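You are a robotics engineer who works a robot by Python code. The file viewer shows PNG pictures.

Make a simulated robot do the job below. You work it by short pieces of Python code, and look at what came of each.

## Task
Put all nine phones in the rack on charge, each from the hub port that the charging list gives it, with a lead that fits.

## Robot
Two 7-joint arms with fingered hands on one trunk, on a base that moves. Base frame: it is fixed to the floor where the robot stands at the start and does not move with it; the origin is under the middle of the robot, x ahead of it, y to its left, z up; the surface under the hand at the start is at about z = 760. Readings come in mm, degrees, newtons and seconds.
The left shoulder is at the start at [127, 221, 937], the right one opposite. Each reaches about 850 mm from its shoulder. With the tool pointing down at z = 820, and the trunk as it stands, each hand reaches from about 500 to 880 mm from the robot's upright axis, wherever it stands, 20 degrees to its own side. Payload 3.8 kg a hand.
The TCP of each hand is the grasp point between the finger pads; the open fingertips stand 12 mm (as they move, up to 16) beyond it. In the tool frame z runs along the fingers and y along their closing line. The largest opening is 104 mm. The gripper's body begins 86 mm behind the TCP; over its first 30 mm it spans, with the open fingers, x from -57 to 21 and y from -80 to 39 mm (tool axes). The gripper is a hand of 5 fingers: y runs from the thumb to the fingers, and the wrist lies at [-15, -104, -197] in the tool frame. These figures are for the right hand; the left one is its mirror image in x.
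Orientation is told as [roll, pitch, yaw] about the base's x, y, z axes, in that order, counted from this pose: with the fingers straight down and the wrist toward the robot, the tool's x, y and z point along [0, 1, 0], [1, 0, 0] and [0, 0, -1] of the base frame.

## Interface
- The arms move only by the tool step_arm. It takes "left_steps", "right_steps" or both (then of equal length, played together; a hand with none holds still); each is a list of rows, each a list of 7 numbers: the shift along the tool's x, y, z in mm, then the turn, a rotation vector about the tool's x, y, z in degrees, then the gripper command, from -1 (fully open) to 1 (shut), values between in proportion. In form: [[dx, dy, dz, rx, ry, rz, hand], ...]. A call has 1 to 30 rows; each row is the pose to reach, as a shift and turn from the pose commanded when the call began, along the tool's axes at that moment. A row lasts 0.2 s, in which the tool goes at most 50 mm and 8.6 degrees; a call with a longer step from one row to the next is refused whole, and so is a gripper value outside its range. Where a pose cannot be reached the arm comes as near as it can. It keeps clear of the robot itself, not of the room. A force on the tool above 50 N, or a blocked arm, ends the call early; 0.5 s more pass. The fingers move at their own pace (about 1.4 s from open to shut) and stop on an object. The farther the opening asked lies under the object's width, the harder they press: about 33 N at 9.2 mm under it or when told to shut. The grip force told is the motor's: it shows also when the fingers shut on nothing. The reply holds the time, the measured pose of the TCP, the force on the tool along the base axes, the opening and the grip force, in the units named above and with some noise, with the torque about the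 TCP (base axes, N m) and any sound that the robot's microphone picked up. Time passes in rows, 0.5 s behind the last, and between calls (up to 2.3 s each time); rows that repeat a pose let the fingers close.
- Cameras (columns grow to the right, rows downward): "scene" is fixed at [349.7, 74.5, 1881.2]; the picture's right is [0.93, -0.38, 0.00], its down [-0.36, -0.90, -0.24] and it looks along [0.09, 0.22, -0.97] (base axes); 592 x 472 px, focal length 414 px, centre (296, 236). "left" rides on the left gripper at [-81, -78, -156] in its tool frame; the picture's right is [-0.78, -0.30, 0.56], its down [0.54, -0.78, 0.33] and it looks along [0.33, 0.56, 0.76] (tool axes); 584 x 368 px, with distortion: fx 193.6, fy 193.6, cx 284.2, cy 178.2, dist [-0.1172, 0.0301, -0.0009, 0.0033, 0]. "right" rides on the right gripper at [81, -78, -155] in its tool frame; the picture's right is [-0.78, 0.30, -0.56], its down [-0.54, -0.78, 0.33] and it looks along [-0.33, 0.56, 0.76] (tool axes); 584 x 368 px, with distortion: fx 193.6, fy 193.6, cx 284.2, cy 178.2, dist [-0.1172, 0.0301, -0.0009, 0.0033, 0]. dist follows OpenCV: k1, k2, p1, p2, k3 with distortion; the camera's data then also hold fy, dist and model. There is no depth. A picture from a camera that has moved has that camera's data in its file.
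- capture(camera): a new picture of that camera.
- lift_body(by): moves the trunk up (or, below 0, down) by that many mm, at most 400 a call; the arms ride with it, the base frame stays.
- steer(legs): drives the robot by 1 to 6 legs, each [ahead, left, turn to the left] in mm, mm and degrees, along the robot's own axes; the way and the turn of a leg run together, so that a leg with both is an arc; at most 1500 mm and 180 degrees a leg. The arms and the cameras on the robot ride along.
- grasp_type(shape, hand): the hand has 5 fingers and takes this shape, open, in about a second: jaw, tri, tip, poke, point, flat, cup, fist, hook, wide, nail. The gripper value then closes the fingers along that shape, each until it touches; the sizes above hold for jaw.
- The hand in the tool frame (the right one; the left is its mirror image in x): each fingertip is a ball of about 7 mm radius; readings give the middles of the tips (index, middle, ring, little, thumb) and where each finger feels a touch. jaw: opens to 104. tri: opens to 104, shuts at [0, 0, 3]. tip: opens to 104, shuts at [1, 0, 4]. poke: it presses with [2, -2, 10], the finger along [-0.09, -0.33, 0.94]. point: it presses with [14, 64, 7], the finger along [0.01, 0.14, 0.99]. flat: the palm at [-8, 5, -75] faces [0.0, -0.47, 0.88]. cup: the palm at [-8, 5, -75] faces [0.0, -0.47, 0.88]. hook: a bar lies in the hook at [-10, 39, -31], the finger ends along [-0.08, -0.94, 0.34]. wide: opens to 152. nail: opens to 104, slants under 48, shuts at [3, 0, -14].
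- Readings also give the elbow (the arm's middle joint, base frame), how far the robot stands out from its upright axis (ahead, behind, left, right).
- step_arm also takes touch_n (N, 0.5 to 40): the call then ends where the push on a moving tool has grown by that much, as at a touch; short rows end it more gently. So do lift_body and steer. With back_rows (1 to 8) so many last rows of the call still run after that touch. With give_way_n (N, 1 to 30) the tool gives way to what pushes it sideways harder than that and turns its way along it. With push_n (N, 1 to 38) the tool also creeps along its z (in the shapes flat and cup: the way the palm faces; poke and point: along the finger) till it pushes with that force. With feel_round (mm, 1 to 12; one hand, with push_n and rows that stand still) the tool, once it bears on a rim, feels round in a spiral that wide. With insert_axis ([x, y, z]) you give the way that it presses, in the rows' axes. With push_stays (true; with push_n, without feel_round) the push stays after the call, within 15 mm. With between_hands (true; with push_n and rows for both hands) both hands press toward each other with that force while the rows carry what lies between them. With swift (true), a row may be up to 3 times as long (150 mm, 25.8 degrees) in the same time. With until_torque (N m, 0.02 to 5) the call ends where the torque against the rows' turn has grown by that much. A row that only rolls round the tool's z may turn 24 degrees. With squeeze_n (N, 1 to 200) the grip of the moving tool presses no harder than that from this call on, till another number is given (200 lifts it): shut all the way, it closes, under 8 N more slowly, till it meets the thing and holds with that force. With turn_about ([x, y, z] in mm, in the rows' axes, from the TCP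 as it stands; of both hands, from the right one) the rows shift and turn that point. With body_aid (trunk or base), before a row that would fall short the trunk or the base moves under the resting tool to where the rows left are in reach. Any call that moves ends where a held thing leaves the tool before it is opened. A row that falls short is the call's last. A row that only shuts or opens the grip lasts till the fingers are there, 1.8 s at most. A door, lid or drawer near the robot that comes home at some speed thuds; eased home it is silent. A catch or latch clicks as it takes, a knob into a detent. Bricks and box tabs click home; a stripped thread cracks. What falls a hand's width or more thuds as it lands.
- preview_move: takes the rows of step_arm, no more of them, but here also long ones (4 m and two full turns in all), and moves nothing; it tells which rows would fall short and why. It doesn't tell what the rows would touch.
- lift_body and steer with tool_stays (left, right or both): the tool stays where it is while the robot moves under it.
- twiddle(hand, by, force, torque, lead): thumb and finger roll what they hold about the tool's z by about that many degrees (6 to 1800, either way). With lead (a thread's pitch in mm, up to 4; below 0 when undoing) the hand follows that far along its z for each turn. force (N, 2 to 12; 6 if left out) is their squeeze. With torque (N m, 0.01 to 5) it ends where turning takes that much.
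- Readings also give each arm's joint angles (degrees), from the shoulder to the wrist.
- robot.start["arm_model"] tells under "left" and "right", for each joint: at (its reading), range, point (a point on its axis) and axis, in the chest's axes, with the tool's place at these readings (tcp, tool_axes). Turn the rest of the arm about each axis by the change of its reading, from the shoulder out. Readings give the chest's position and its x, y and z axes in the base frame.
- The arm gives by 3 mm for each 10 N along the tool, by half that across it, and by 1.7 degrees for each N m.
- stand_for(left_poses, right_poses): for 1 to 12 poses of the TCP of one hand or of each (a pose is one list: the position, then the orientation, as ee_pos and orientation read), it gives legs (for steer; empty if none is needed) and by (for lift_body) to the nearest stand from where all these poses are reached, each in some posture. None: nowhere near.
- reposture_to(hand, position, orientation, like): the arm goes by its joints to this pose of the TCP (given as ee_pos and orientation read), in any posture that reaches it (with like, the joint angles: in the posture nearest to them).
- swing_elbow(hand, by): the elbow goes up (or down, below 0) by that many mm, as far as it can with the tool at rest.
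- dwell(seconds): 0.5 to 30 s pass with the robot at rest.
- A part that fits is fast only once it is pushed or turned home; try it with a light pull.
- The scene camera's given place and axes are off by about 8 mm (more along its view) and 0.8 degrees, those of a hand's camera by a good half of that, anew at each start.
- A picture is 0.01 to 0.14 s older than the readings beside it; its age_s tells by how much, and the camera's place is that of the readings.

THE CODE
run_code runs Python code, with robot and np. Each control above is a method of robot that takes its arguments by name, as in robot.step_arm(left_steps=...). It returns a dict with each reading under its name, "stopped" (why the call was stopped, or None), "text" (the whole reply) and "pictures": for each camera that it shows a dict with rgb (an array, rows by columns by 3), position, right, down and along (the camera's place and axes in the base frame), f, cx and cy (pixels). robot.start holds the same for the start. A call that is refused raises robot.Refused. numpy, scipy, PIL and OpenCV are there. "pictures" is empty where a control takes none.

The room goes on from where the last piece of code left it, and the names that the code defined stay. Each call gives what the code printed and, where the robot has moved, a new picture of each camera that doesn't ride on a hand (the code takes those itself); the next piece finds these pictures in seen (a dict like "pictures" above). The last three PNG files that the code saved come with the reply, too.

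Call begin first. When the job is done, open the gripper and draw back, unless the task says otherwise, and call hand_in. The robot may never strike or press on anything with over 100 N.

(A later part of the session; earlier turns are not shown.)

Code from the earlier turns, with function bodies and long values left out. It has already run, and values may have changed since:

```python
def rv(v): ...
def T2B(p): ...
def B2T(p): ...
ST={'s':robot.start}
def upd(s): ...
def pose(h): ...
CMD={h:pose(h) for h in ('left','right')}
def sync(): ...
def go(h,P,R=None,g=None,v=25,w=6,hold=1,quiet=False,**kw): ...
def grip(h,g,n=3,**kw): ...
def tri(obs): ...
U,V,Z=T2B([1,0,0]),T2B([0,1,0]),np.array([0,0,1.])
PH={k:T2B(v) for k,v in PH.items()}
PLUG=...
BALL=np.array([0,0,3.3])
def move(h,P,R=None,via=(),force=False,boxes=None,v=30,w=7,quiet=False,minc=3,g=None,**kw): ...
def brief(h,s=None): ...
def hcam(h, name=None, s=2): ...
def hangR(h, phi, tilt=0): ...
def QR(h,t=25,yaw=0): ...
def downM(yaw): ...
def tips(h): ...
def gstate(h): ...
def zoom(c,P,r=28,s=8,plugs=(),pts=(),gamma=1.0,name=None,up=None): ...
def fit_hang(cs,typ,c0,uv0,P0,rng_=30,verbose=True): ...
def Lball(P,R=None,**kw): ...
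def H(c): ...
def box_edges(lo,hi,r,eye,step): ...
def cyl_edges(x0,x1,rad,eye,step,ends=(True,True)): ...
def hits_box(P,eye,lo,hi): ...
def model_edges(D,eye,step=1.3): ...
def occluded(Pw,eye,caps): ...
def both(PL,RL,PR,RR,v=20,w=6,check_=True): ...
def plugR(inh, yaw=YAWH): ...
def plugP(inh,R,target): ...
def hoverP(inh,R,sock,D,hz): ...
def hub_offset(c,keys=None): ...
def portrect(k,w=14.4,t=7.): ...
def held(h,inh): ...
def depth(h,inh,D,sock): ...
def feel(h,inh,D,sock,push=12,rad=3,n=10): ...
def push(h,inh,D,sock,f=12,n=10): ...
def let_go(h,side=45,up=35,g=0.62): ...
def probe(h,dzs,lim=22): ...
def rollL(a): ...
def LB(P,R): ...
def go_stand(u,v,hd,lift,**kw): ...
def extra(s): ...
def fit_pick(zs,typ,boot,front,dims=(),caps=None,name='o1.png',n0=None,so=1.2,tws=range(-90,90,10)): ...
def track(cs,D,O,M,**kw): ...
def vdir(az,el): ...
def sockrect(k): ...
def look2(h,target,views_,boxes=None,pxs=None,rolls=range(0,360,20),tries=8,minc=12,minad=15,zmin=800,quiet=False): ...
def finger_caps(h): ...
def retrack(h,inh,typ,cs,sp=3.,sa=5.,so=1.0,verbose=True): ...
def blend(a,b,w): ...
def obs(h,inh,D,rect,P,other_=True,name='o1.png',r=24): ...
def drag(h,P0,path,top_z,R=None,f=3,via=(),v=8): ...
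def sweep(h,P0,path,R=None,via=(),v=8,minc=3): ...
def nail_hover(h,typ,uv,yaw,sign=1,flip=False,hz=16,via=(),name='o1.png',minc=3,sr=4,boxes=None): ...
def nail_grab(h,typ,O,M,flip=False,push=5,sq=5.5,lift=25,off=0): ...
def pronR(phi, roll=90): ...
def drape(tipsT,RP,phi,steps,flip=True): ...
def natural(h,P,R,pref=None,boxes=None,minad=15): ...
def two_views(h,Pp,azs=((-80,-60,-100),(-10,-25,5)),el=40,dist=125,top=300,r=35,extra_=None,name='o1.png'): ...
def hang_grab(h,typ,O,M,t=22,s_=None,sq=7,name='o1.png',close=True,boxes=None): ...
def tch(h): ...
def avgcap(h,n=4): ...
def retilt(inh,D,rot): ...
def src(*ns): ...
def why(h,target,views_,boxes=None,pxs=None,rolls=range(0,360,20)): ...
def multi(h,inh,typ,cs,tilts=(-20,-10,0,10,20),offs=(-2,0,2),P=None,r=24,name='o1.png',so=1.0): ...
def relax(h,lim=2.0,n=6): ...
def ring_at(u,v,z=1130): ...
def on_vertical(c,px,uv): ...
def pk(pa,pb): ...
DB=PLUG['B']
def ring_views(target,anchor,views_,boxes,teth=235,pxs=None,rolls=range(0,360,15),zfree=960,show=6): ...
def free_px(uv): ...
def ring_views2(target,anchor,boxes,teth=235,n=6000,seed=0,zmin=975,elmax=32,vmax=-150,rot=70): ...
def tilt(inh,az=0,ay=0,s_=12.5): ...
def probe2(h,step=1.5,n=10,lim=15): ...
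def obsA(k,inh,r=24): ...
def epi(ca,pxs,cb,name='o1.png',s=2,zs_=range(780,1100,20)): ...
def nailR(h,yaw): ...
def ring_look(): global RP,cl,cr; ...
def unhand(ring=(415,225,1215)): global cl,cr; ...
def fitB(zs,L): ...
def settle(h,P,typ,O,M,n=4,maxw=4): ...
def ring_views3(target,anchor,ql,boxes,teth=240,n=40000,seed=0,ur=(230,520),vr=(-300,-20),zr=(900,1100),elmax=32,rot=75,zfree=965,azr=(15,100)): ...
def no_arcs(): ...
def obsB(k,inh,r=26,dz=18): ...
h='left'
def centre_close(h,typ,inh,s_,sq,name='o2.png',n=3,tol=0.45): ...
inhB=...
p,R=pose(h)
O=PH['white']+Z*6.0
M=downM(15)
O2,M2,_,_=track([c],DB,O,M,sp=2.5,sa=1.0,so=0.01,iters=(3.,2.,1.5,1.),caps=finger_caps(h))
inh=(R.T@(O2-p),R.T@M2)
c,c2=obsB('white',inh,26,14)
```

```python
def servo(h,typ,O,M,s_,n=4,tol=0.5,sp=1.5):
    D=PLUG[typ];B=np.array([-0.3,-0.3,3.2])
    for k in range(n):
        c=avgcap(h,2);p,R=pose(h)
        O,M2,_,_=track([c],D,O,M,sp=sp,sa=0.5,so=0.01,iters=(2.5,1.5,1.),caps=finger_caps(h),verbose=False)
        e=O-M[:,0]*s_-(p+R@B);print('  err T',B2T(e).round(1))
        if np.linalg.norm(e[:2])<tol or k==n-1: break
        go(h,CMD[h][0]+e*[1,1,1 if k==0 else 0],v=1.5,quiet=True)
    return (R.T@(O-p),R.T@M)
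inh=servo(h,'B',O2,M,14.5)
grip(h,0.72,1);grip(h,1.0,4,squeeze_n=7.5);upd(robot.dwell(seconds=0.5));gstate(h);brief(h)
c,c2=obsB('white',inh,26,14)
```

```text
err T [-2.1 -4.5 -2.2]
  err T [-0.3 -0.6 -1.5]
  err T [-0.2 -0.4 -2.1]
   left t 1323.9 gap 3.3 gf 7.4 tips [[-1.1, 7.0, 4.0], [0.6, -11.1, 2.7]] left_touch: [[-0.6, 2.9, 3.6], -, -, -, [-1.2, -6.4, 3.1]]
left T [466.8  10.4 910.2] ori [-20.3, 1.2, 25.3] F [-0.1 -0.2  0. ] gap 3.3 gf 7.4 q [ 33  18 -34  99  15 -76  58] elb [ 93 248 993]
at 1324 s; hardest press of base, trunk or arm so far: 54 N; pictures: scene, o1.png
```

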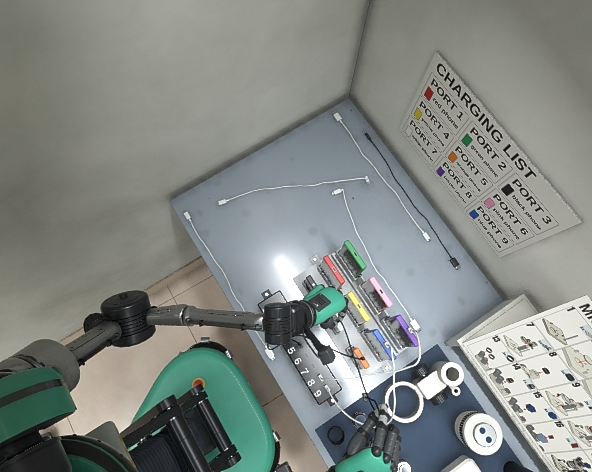

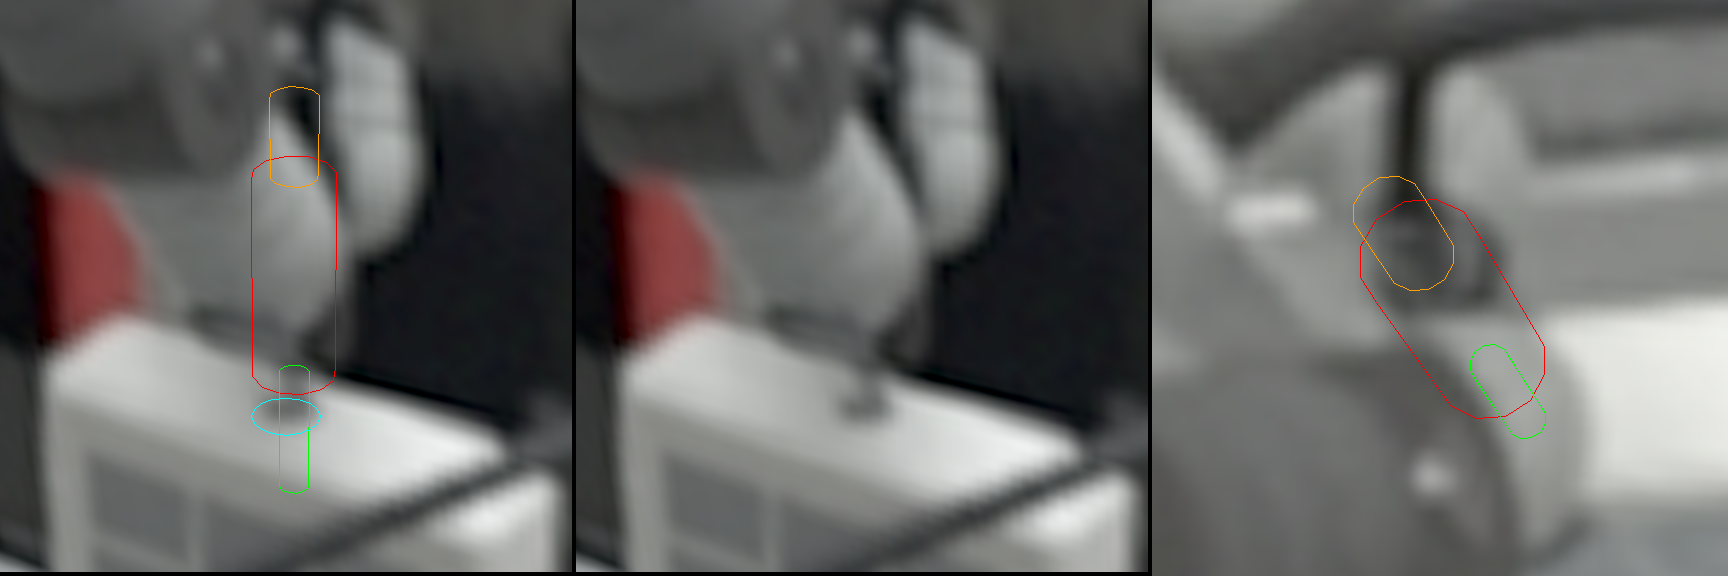

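```python
z0=pose(h)[0][2]
for k in range(14):
    ok=probe2(h,1.5,1,13)
    f=ST['s'][h+'_mean force'][2]
    if ok or f>13 or tch(h) is None or pose(h)[0][2]<899.5: break
print(ok);gstate(h)
c,c2=obsB('white',inh,26,14)
```

```text
z 909.7 F [0.2 0.2 1.9] gap 3.3 gf 7.3
  z 910.1 F [ 0.1 -0.   3.8] gap 3.3 gf 7.8
  z 908.6 F [ 0.2 -0.2  5.5] gap 3.3 gf 7.5
  z 908.8 F [0.3 0.9 6.8] gap 3.8 gf 7.7
  z 908.2 F [0.9 1.  8.2] gap 3.8 gf 7.1
  z 905.7 F [-0.1  1.2  7.5] gap 3.8 gf 7.1
  z 904.7 F [0.9 0.9 7.6] gap 3.8 gf 7.8
  z 903.6 F [1.1 0.9 8. ] gap 3.8 gf 7.2
  z 903.3 F [0.6 1.2 7.7] gap 3.8 gf 7.4
  z 900.1 F [0.9 0.2 6.8] gap 3.8 gf 8.1
  z 898.7 F [ 1.3 -0.3  6.6] gap 3.3 gf 7.4
False
   left t 1331.6 gap 3.3 gf 7.4 tips [[-1.1, 7.0, 4.0], [-1.0, -11.1, 3.2]] left_touch: [[0.2, 2.9, 4.5], -, -, -, [-0.3, -4.7, 2.3]]
at 1332 s; hardest press of base, trunk or arm so far: 54 N; pictures: scene, o1.png
```

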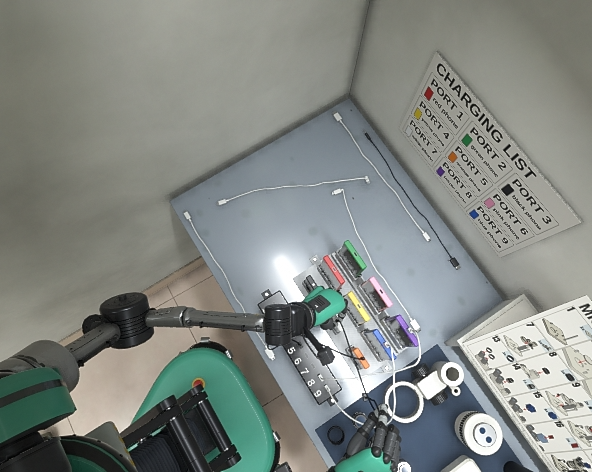

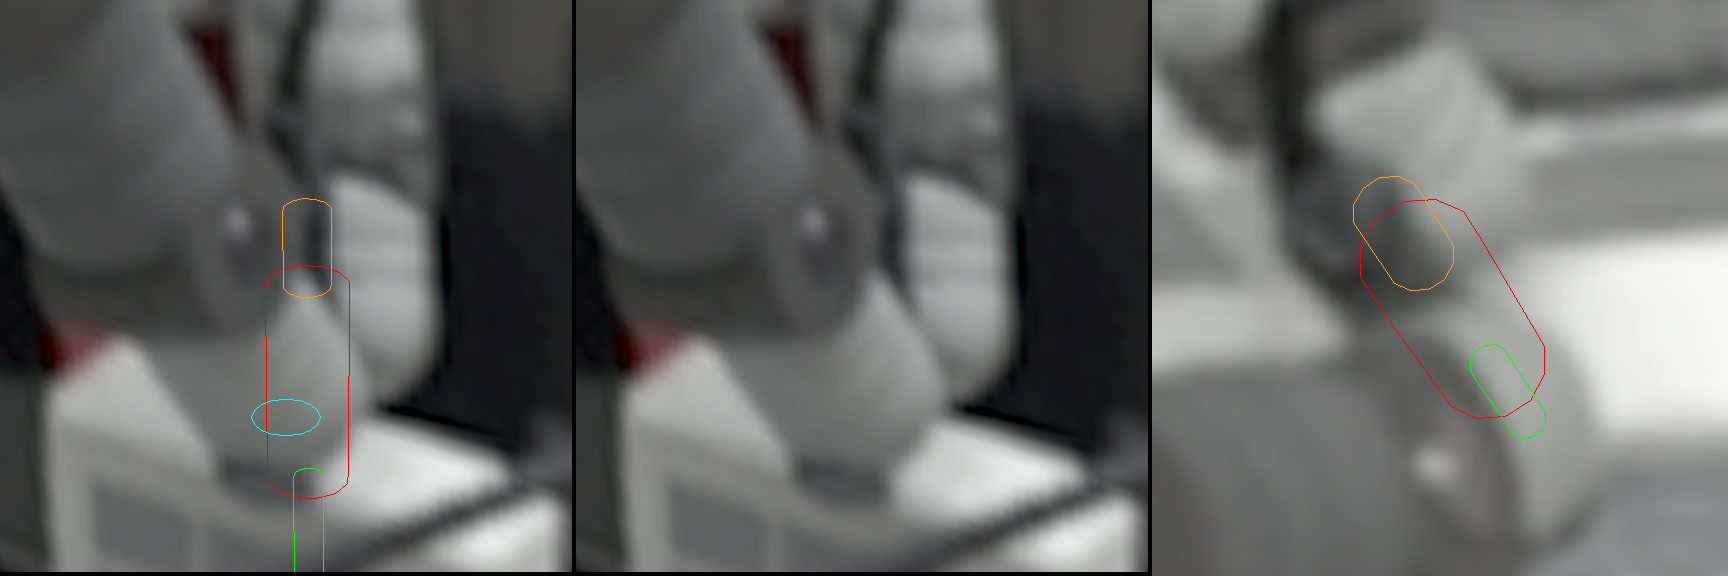

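```python
relax(h,lim=3,n=2);
grip(h,0.6,3)
p,R=pose(h);go(h,CMD[h][0]+Z*(919.5-p[2]),v=3)
O=PH['white']+Z*4.5+U*-0.5+V*0.5;M=downM(15)
inh=servo(h,'B',O,M,26.5,sp=2.)
O,M=held(h,inh);print(B2T(O-PH['white']).round(1),'along',(inh[0]-BALL)@inh[1][:,0])
c,c2=obsB('white',inh,26,18)
```

```text
relaxed F [-0.  -0.2  2.6]
left T [466.3   8.8 920.1] ori [-20.4, 1.1, 25.2] F [0.2 1.  0. ] gap 23.2 gf 0.1 q [ 33  18 -33 100  15 -77  58] elb [ 94 242 995]
  err T [ 1.1  1.9 -1.2]
  err T [-0.7 -0.2 -0.1]
  err T [-1.  -0.3  0.7]
  err T [0.2 0.2 1.8]
[ 0.4 -0.1  5. ] along 24.484682683263987
at 1339 s; hardest press of base, trunk or arm so far: 54 N; pictures: scene, o1.png
```

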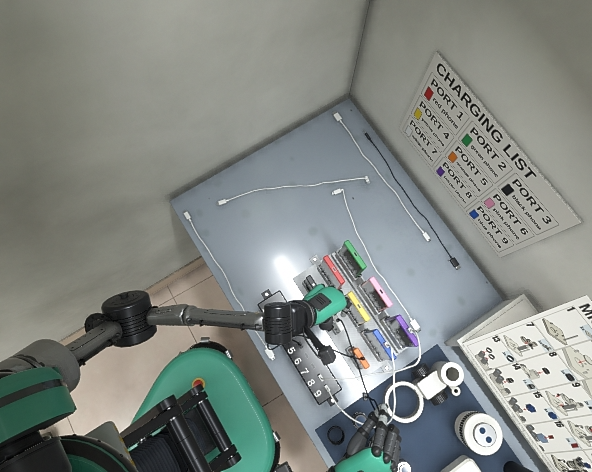

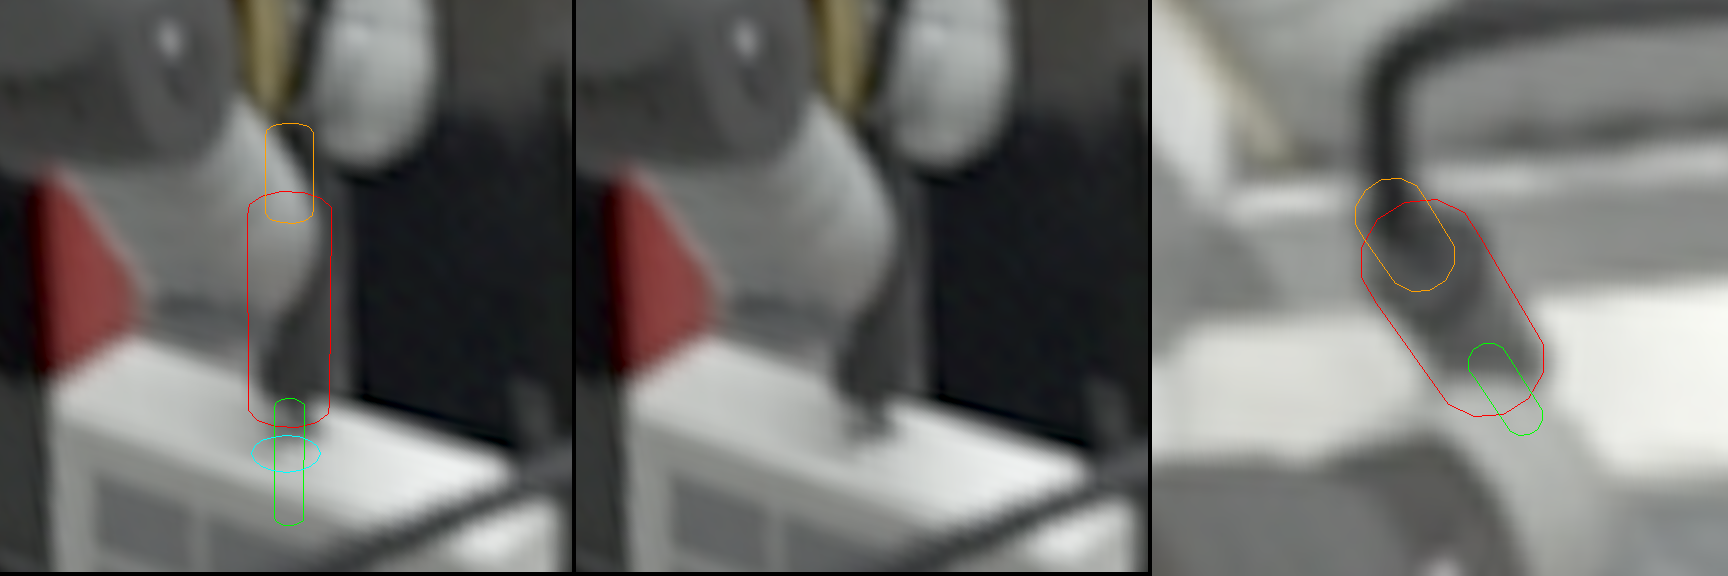

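```python
go(h,CMD[h][0]+Z*1.5,v=1,quiet=True)
grip(h,0.78,1);grip(h,1.0,4,squeeze_n=6.5);upd(robot.dwell(seconds=0.5));gstate(h);brief(h)
z0=pose(h)[0][2];ok=False
if tch(h) is not None:
  for k in range(14):
    ok=probe2(h,1.5,1,14)
    f=ST['s'][h+'_mean force'][2]
    if ok or f>14 or pose(h)[0][2]<z0-11: break
print(ok);gstate(h)
c,c2=obsB('white',inh,26,14)
```

```text
left t 1343.7 gap 0.1 gf 6.9 tips [[-0.9, 4.8, 3.9], [-0.1, -9.0, 3.5]] left_touch: [[-0.7, 0.8, 4.6], -, -, -, [0.8, -4.4, 3.5]]
left T [467.5  10.8 921.5] ori [-20.3, 1.1, 25.1] F [0.1 0.3 2.4] gap 0.1 gf 6.9 q [ 33  18 -33 100  15 -77  58] elb [ 92 243 996]
  z 921.2 F [ 0.4 -0.6  3.4] gap 0.1 gf 6.7
  z 921.1 F [ 0.  -0.4  4.1] gap 0.1 gf 6.4
  z 920.2 F [ 0.4 -0.9  6.4] gap 0.1 gf 6.6
  z 920.1 F [-0.1 -0.9  8.9] gap 0.1 gf 6.5
  z 919.7 F [ 0.4 -0.5 10.1] gap 0.1 gf 6.2
  >> heard: snap
  z 915.4 F [ 0.7 -0.8  9. ] gap 0.1 gf 6.1
True
   left t 1348.3 gap 0.1 gf 6.1 tips [[-1.2, 4.3, 3.9], [-0.1, -9.0, 3.5]] left_touch: [[0.6, 1.1, 3.9], -, -, -, [0.7, -5.4, 4.6]]
at 1348 s; hardest press of base, trunk or arm so far: 54 N; pictures: scene, o1.png
```

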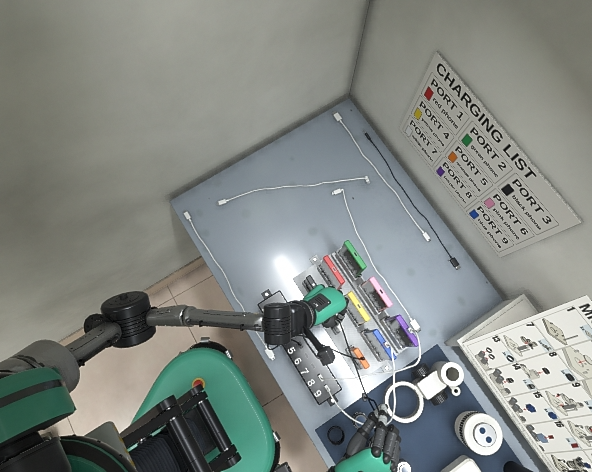

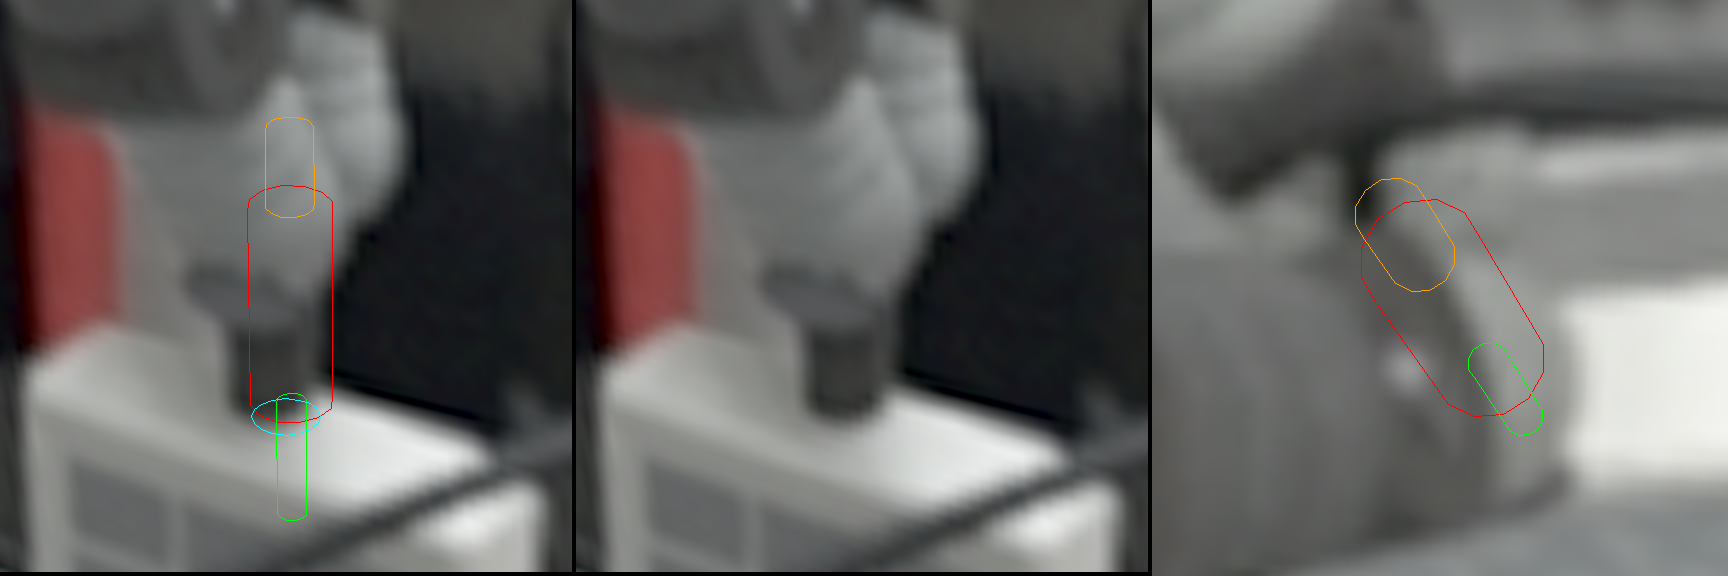

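```python
relax('left');let_go('left',side=40,up=40,g=0.62)
move('left',T2B([385,200,1010]),QR('left',25,0))
RP=hangR('right',70)
move('right',T2B([420,-160,1100]),RP,v=8,w=5,touch_n=4)
move('right',T2B([378,-5,1125]),RP,via=[(T2B([385,-100,1120]),RP)],v=10,w=5,touch_n=4)
upd(robot.dwell(seconds=3))
cl=hcam('left','o1.png');cr=hcam('right','o2.png')
```

```text
relaxed F [ 0.2 -0.4  1.1]
left T [463.9  50.8 956.3] ori [-20.3, 1.2, 25.1] F [-0.6  0.7 -0.2] gap 20.9 gf 0.0 q [ 34  22 -28 105  20 -81  55] elb [  95  268 1001]
left T [ 383.9  202.  1009.9] ori [-24.8, -0.3, 10.8] F [-0.5 -0.4  0.1] gap 20.8 gf 0.0 q [ 14  46   3 118  59 -77  30] elb [  -4  378 1031]
right T [ 418.4 -160.3 1100. ] ori [90.0, 0.2, -9.6] F [-0.9  1.  -0.4] gap 0.0 gf 3.7 q [ 16  57 -28 123   0 -12 146] elb [  -4 -514 1066]
right T [ 376.9   -5.9 1127. ] ori [89.9, 0.1, -9.6] F [ 0.2  0.6 -0.1] gap 0.0 gf 3.0 q [ 25  33 -44 129 -10 -37 136] elb [  45 -415  998]
at 1371 s; hardest press of base, trunk or arm so far: 54 N; pictures: scene, o1.png, o2.png
```

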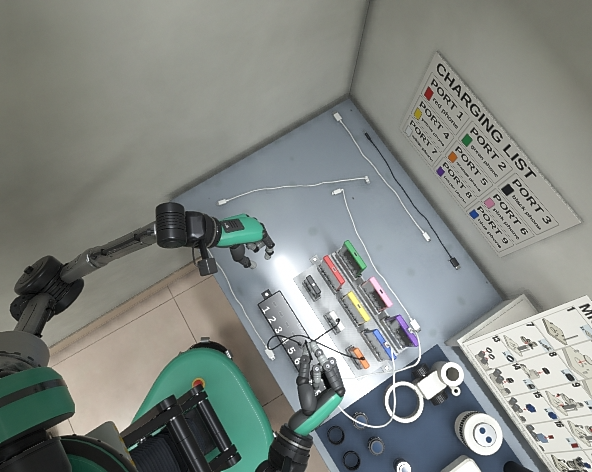

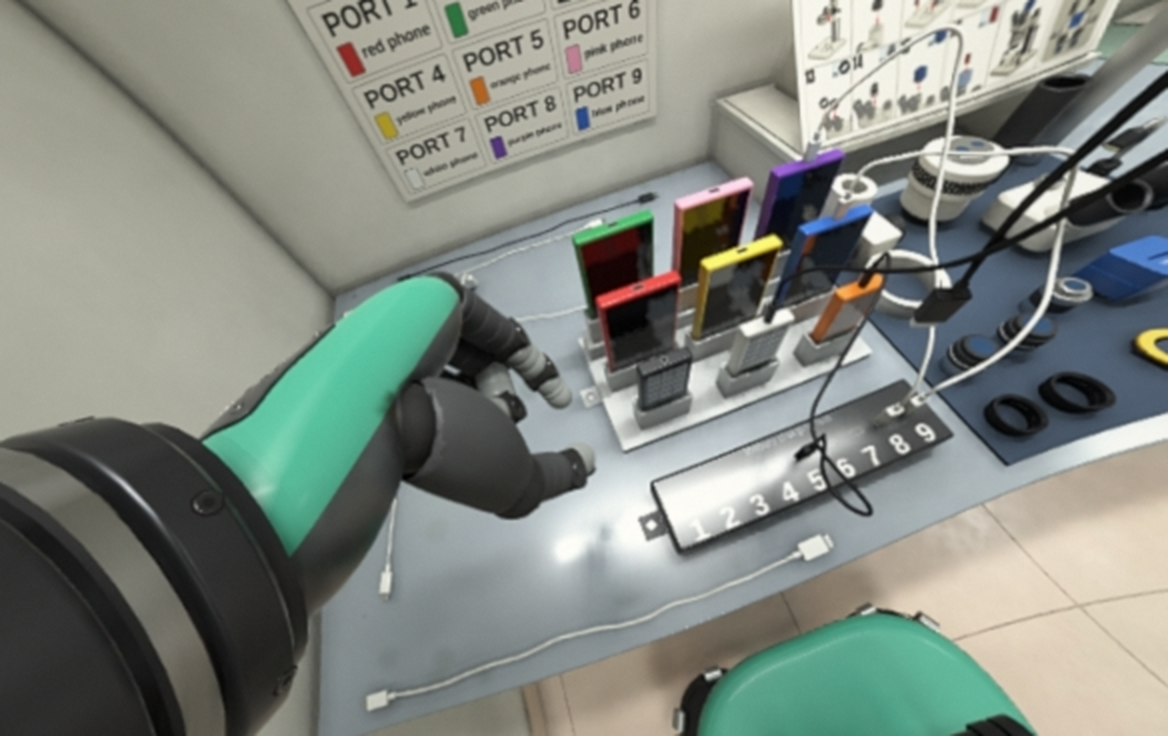

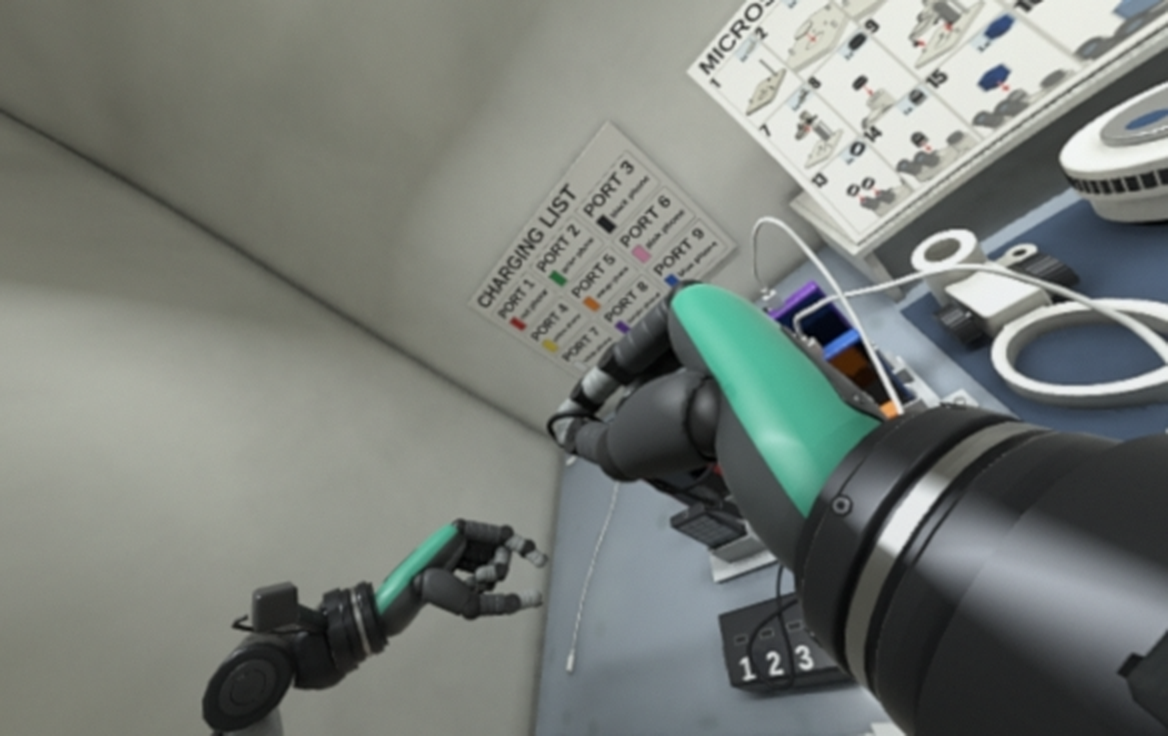

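```python
Pp,e=tri([(cl,(943/2,303/2)),(cr,(705/2,492/2))]);print(B2T(Pp),e)
zs=two_views('left',Pp,top=130,azs=((-80,-70,-95),(-20,-30,-5)),el=35)
```

```text
[ 378.72581911   -1.47541485 1012.18989333] [7.3, 6.1]
   view (-80, 35, 125, (480, 120))
   view (-20, 35, 125, (390, 160))
at 1375 s; hardest press of base, trunk or arm so far: 54 N; pictures: scene, o1.png
```

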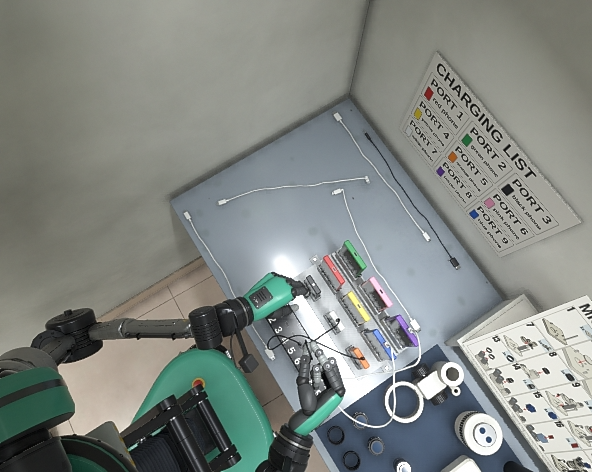

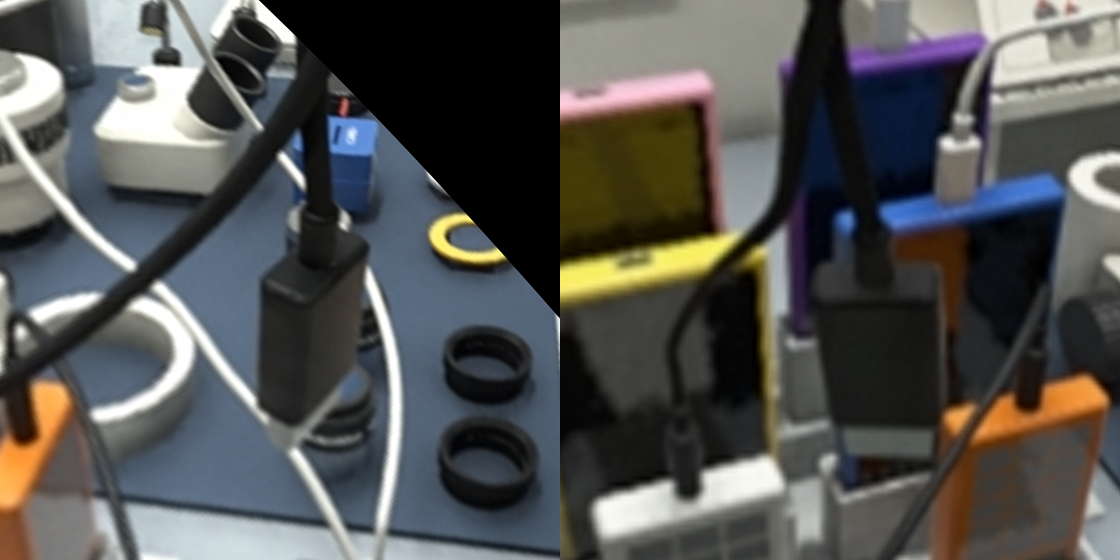

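```python
move('left',T2B([375,230,1010]),QR('left',25,0))
move('right',T2B([358,85,1108]),RP,v=8,touch_n=4)
upd(robot.dwell(seconds=3))
Pp=T2B([360,82,988])
zs=two_views('left',Pp,top=130,azs=((-80,-70,-95),(-20,-30,-5)),el=35,r=45)
```

```text
left T [ 374.4  230.2 1012.1] ori [-24.9, -0.4, 10.8] F [0.4 0.6 0.5] gap 20.8 gf 0.0 q [  9  48   9 118  64 -76  27] elb [ -21  388 1038]
right T [ 355.5   84.6 1106.5] ori [89.9, 0.2, -9.6] F [ 0.3 -0.7 -0.4] gap 0.0 gf 3.0 q [ 24  16 -54 121 -24 -42 136] elb [  56 -333  965]
   view (-80, 35, 125, (480, 120))
   view (-20, 35, 125, (390, 160))
at 1387 s; hardest press of base, trunk or arm so far: 54 N; pictures: scene, o1.png
```

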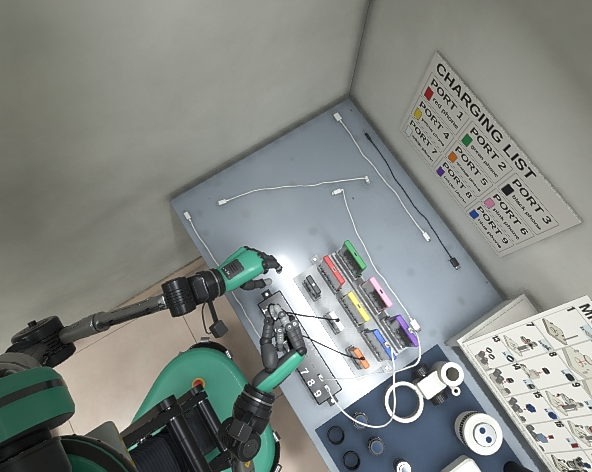

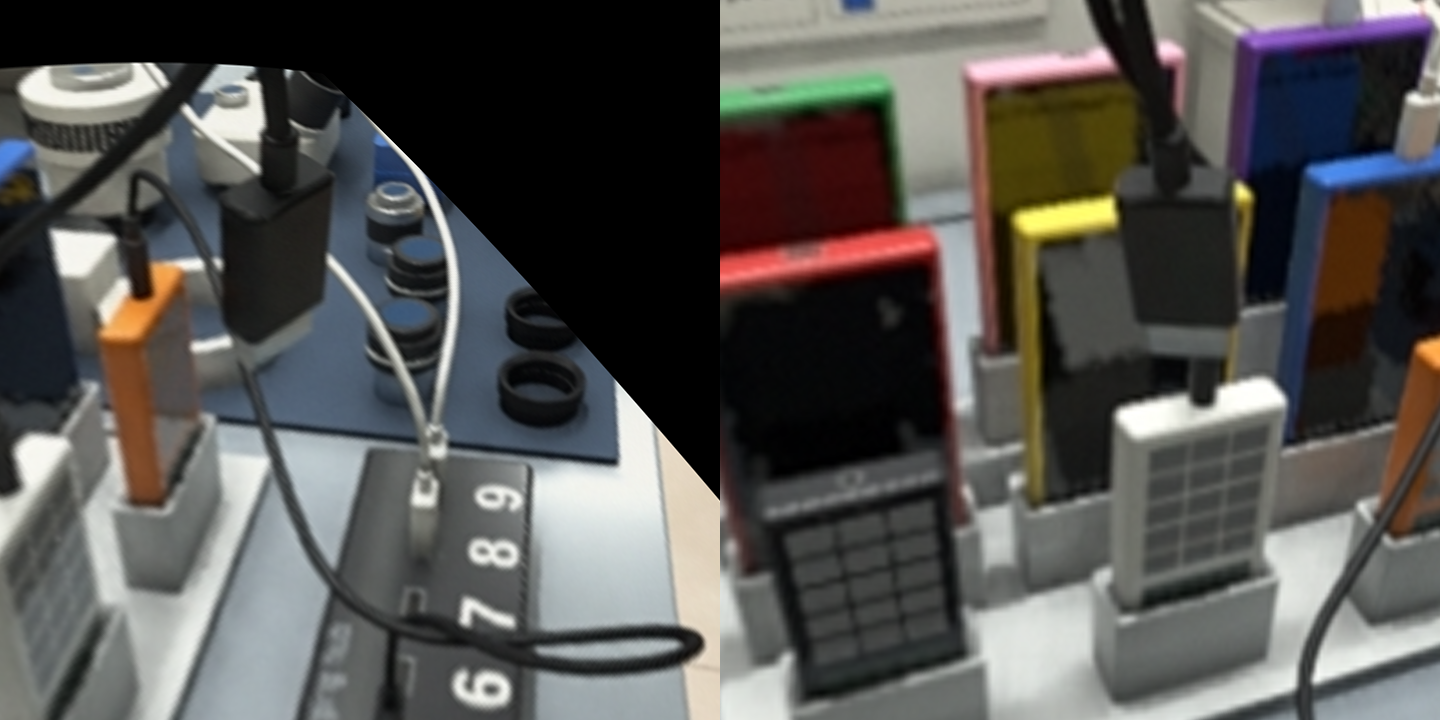

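```python
O,M=fit_pick(zs,'A',[(279,135),(1169-720,138)],[(273,312),(1186-720,316)])
inhA=hang_grab('left','A',O,M,t=20,s_=15,close=False,name='o2.png')
if inhA is not None: inhA=centre_close('left','A',inhA,15,10)
```

```text
length 31.6 model 31.7
  q [5.06, 5.06, 5.05, 5.04]
  track inl 0.6 offs [0.2 0.2] moved 0.3 [-0.2 -0.1 -0. ] {}
  plug O [377.7  59.1 980. ] axis [ 0.123 -0.194 -0.973] normal yaw -25.6
  track inl 0.67 offs [0.] moved 2.6 [1.  2.5 0.2] {}
  inh [ 4.5  0.8 18.3] ball along axis 15.5 across -0.8
  off axis/across/normal [-0.  -0.6  0.9]
  off axis/across/normal [-1.  -0.4  0.6]
  >> stopped in row 4 (left hand): the held thing left the tool; the commanded pose is now the measured one
   left t 1397.6 gap 0.0 gf 10.1 tips [[-0.8, 5.7, 4.9], [0.7, -1.8, 3.5]] None
  along 14.0 across -0.4
at 1398 s; hardest press of base, trunk or arm so far: 54 N; pictures: scene, o1.png, o2.png
```

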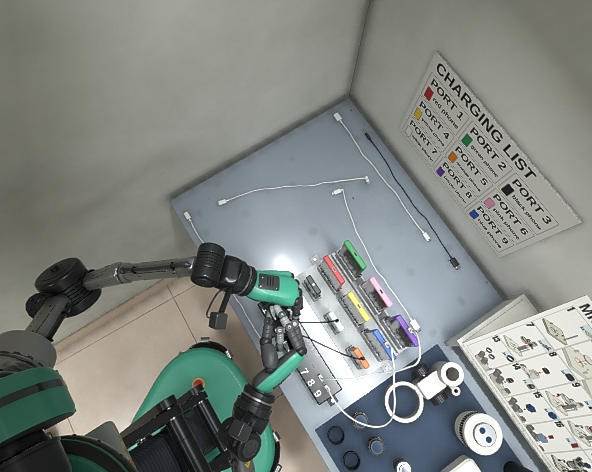

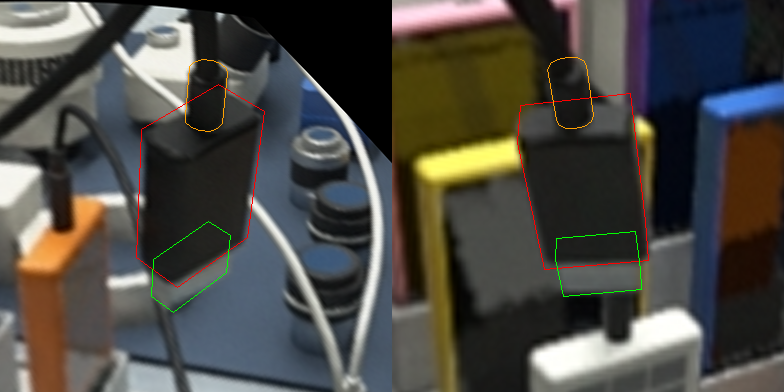

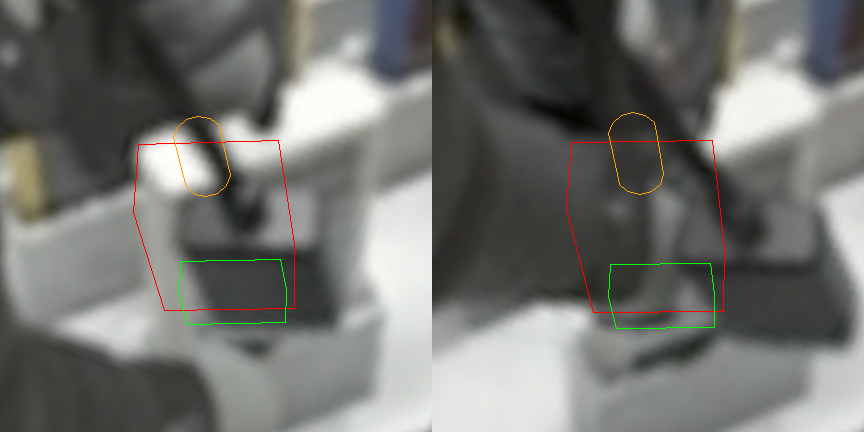

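```python
sync();grip('left',0.45,3)
p,R=CMD['left'];go('left',p+M[:,1]*45,v=6)
upd(robot.dwell(seconds=1.5))
c=hcam('left','o1.png');cr=hcam('right','o2.png')
```

```text
left T [398.  105.  991.7] ori [-26.7, -11.6, -14.7] F [-0.2  1.   0.6] gap 27.8 gf 0.0 q [ 21  44 -13 110  74 -63   5] elb [  26  362 1031]
at 1405 s; hardest press of base, trunk or arm so far: 54 N; pictures: scene, o1.png, o2.png
```

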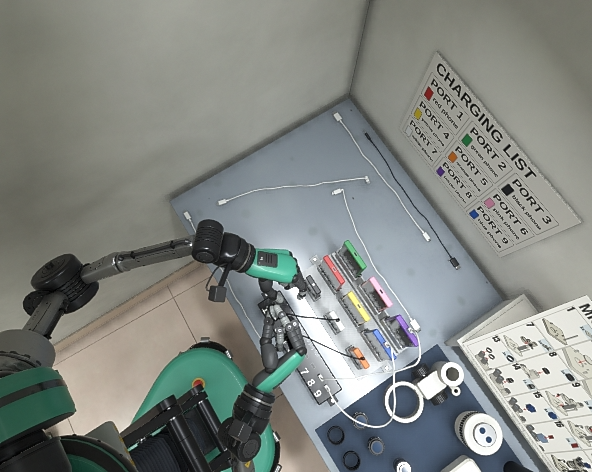

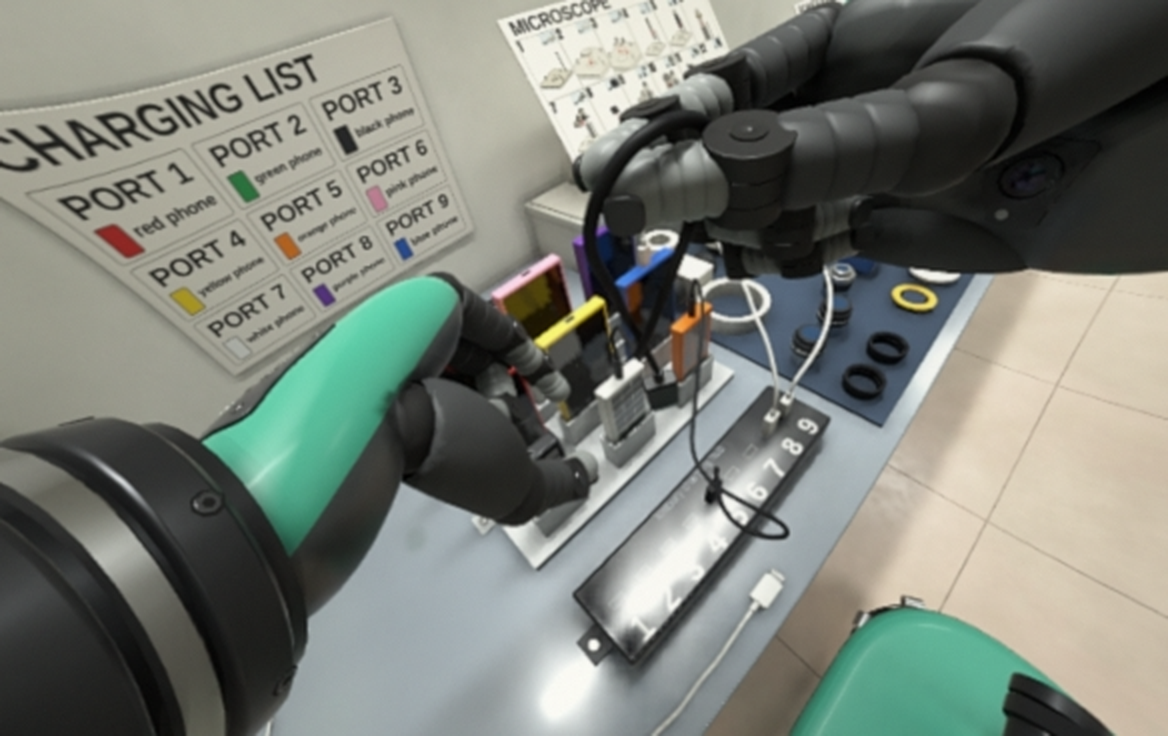

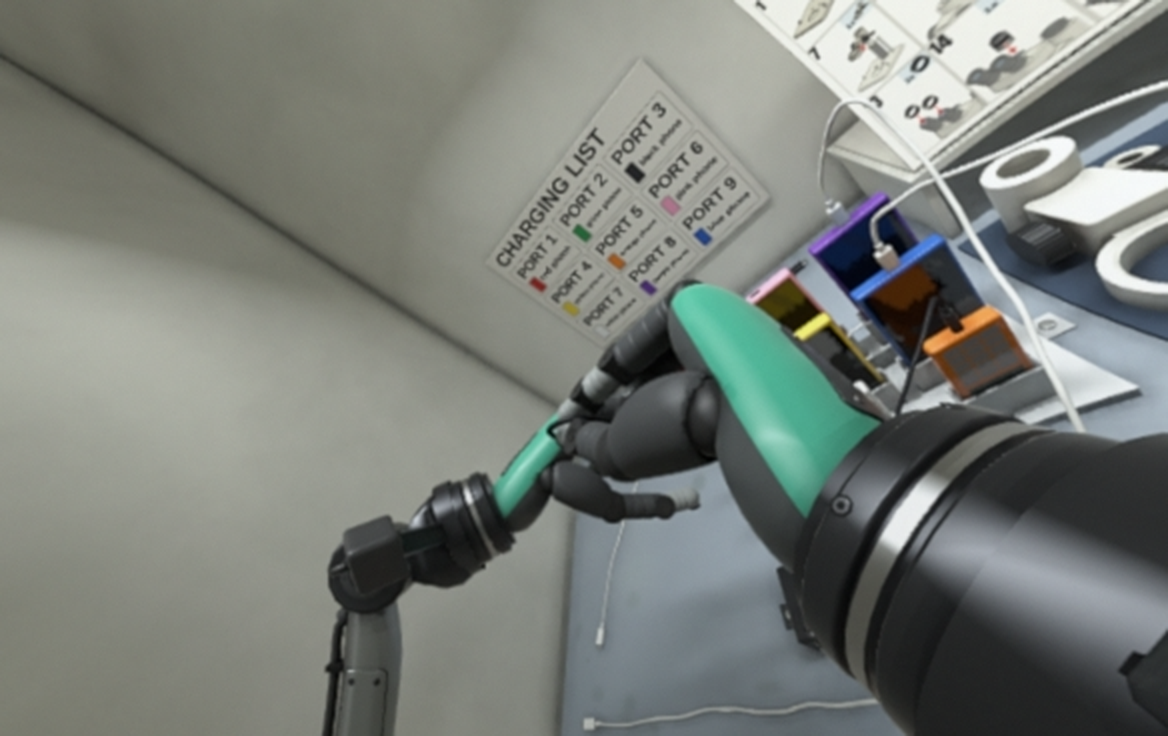

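```python
move('left',T2B([385,230,1000]),QR('left',25,0))
RPu=RP@rv([0,22,0]);print(B2T(RPu[:,2]).round(2))
move('right',T2B([360,65,1120]),RPu,v=6,w=3,touch_n=4)
upd(robot.dwell(seconds=3))
Pp=T2B([378,70,1000])
zs=two_views('left',Pp,top=130,azs=((-80,-70,-95),(-20,-30,-5)),el=35,r=45)
```

```text
left T [ 383.5  228.  1002. ] ori [-25.4, 0.1, 10.5] F [-0.  -1.2  0.6] gap 27.8 gf 0.1 q [ 10  56   3 115  68 -68  29] elb [ -24  412 1069]
[0.32 0.87 0.37]
right T [ 361.    66.7 1119.8] ori [111.8, -0.2, -9.7] F [-0.2 -0.3  0.9] gap 0.0 gf 2.7 q [  3   0 -38 113 -52  -8 153] elb [ -47 -255  934]
   view (-80, 35, 125, (480, 120))
   view (-20, 35, 125, (390, 160))
at 1416 s; hardest press of base, trunk or arm so far: 54 N; pictures: scene, o1.png
```

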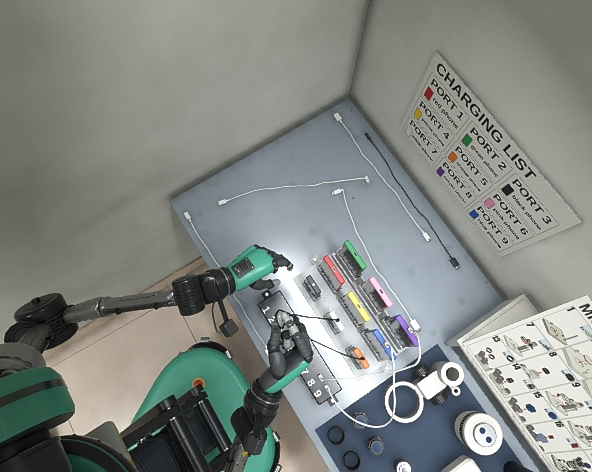

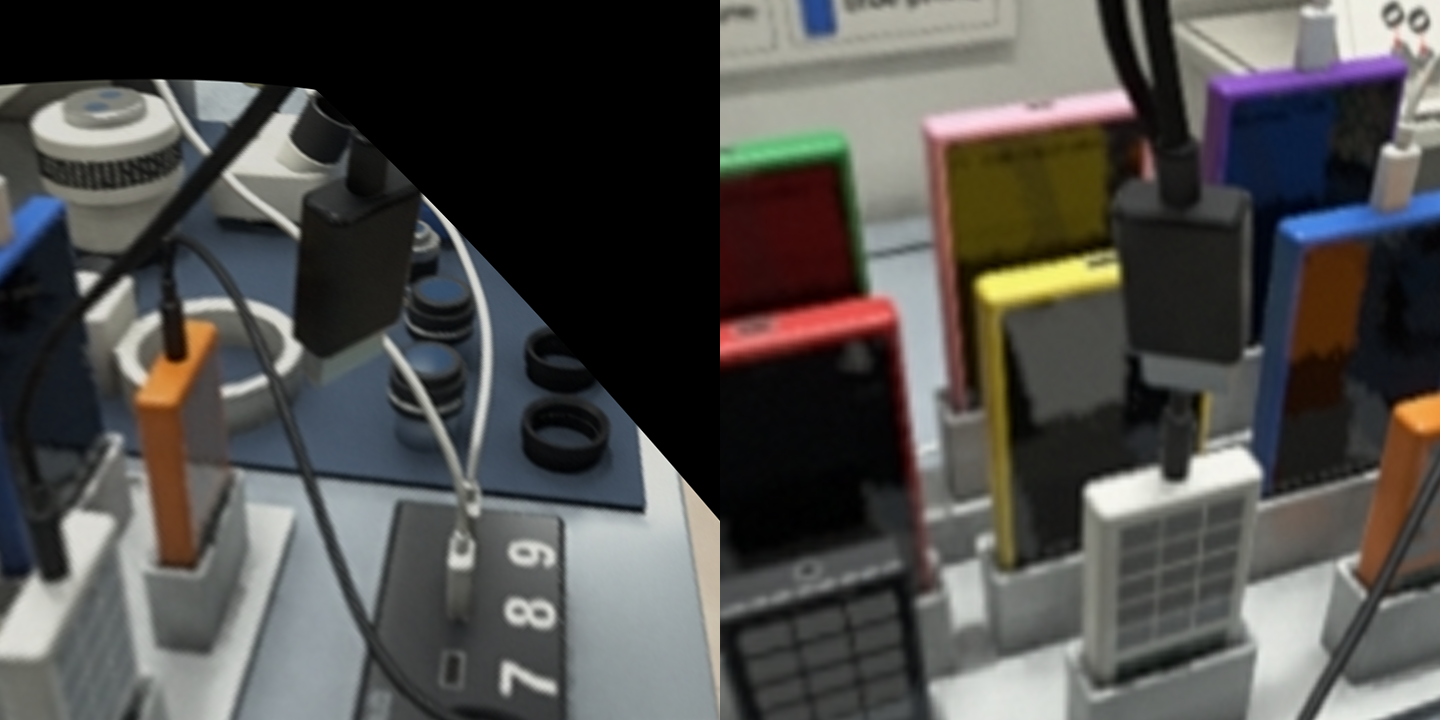

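```python
O,M=fit_pick(zs,'A',[(369,140),(1176-720,150)],[(347,327),(1190-720,349)])
inhA=hang_grab('left','A',O,M,t=22,s_=15,close=False,name='o2.png')
```

```text
length 32.1 model 31.7
  q [4.69, 4.67, 4.66, 4.65]
  track inl 0.56 offs [1.4 0.7] moved 0.5 [ 2.  -0.2 -0.3] {}
  plug O [381.5  53.  996. ] axis [ 0.124 -0.187 -0.974] normal yaw -37.4
  track inl 0.59 offs [0.] moved 2.8 [ 0.2 -0.1  0.2] {}
  inh [ 5.5  0.2 16.9] ball along axis 14.6 across -0.1
at 1420 s; hardest press of base, trunk or arm so far: 54 N; pictures: scene, o1.png, o2.png
```

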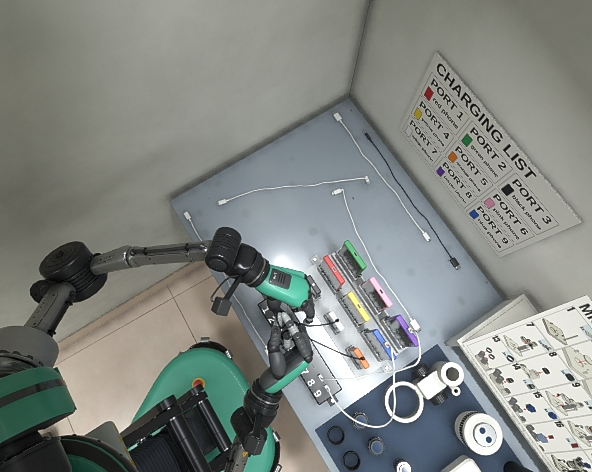

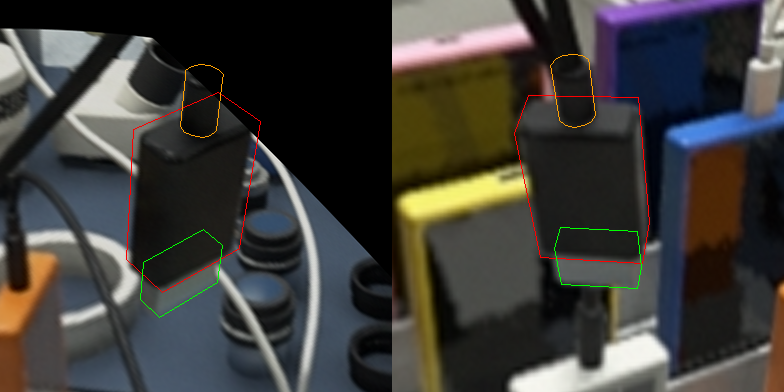

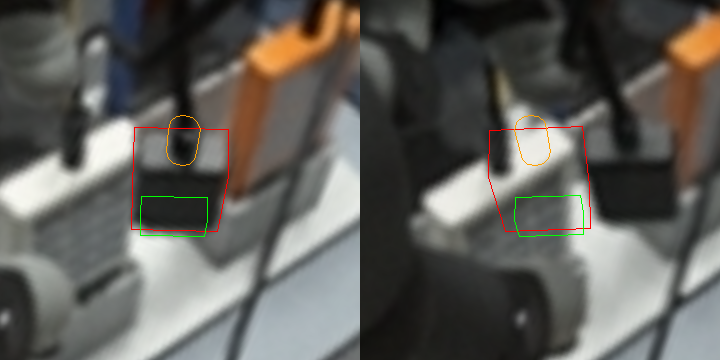

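```python
p,R=CMD['left'];go('left',p+M[:,1]*55,v=8,quiet=True)
move('left',T2B([400,300,1000]),QR('left',25,-10))
RPu=hangR('right',65)@rv([0,18,0])
move('right',T2B([440,160,1105]),RPu,v=8,w=3,touch_n=4)
upd(robot.dwell(seconds=3))
Pp=T2B([455,155,1000])
zs=two_views('left',Pp,top=130,azs=((-80,-70,-95),(-20,-30,-5)),el=35,r=50,dist=140)
```

```text
left T [400.4 301.5 999.7] ori [-25.0, -0.1, 0.3] F [ 0.2 -0.6 -0.3] gap 27.8 gf 0.2 q [ 18  67  -6  97  92 -64   3] elb [  -9  437 1121]
  NOT MOVED
  check 16 rows ikerr 2.2 margin 0 (127, 'h2-row2') arm 131 q [ 13. -22. -33.  86. -86.  -7. 172.] | right hand would fall short: row 13, 14, 15, 16 (row 13: the arm would meet the robot's body; short by 8.0 mm and 0.0 degrees; another posture of the arm reaches the last pose; with body_aid the robot looks for a place from which the rows are in reach)
   view (-80, 35, 140, (480, 120))
   view (-20, 35, 140, (390, 160))
at 1430 s; hardest press of base, trunk or arm so far: 54 N; pictures: scene, o1.png
```

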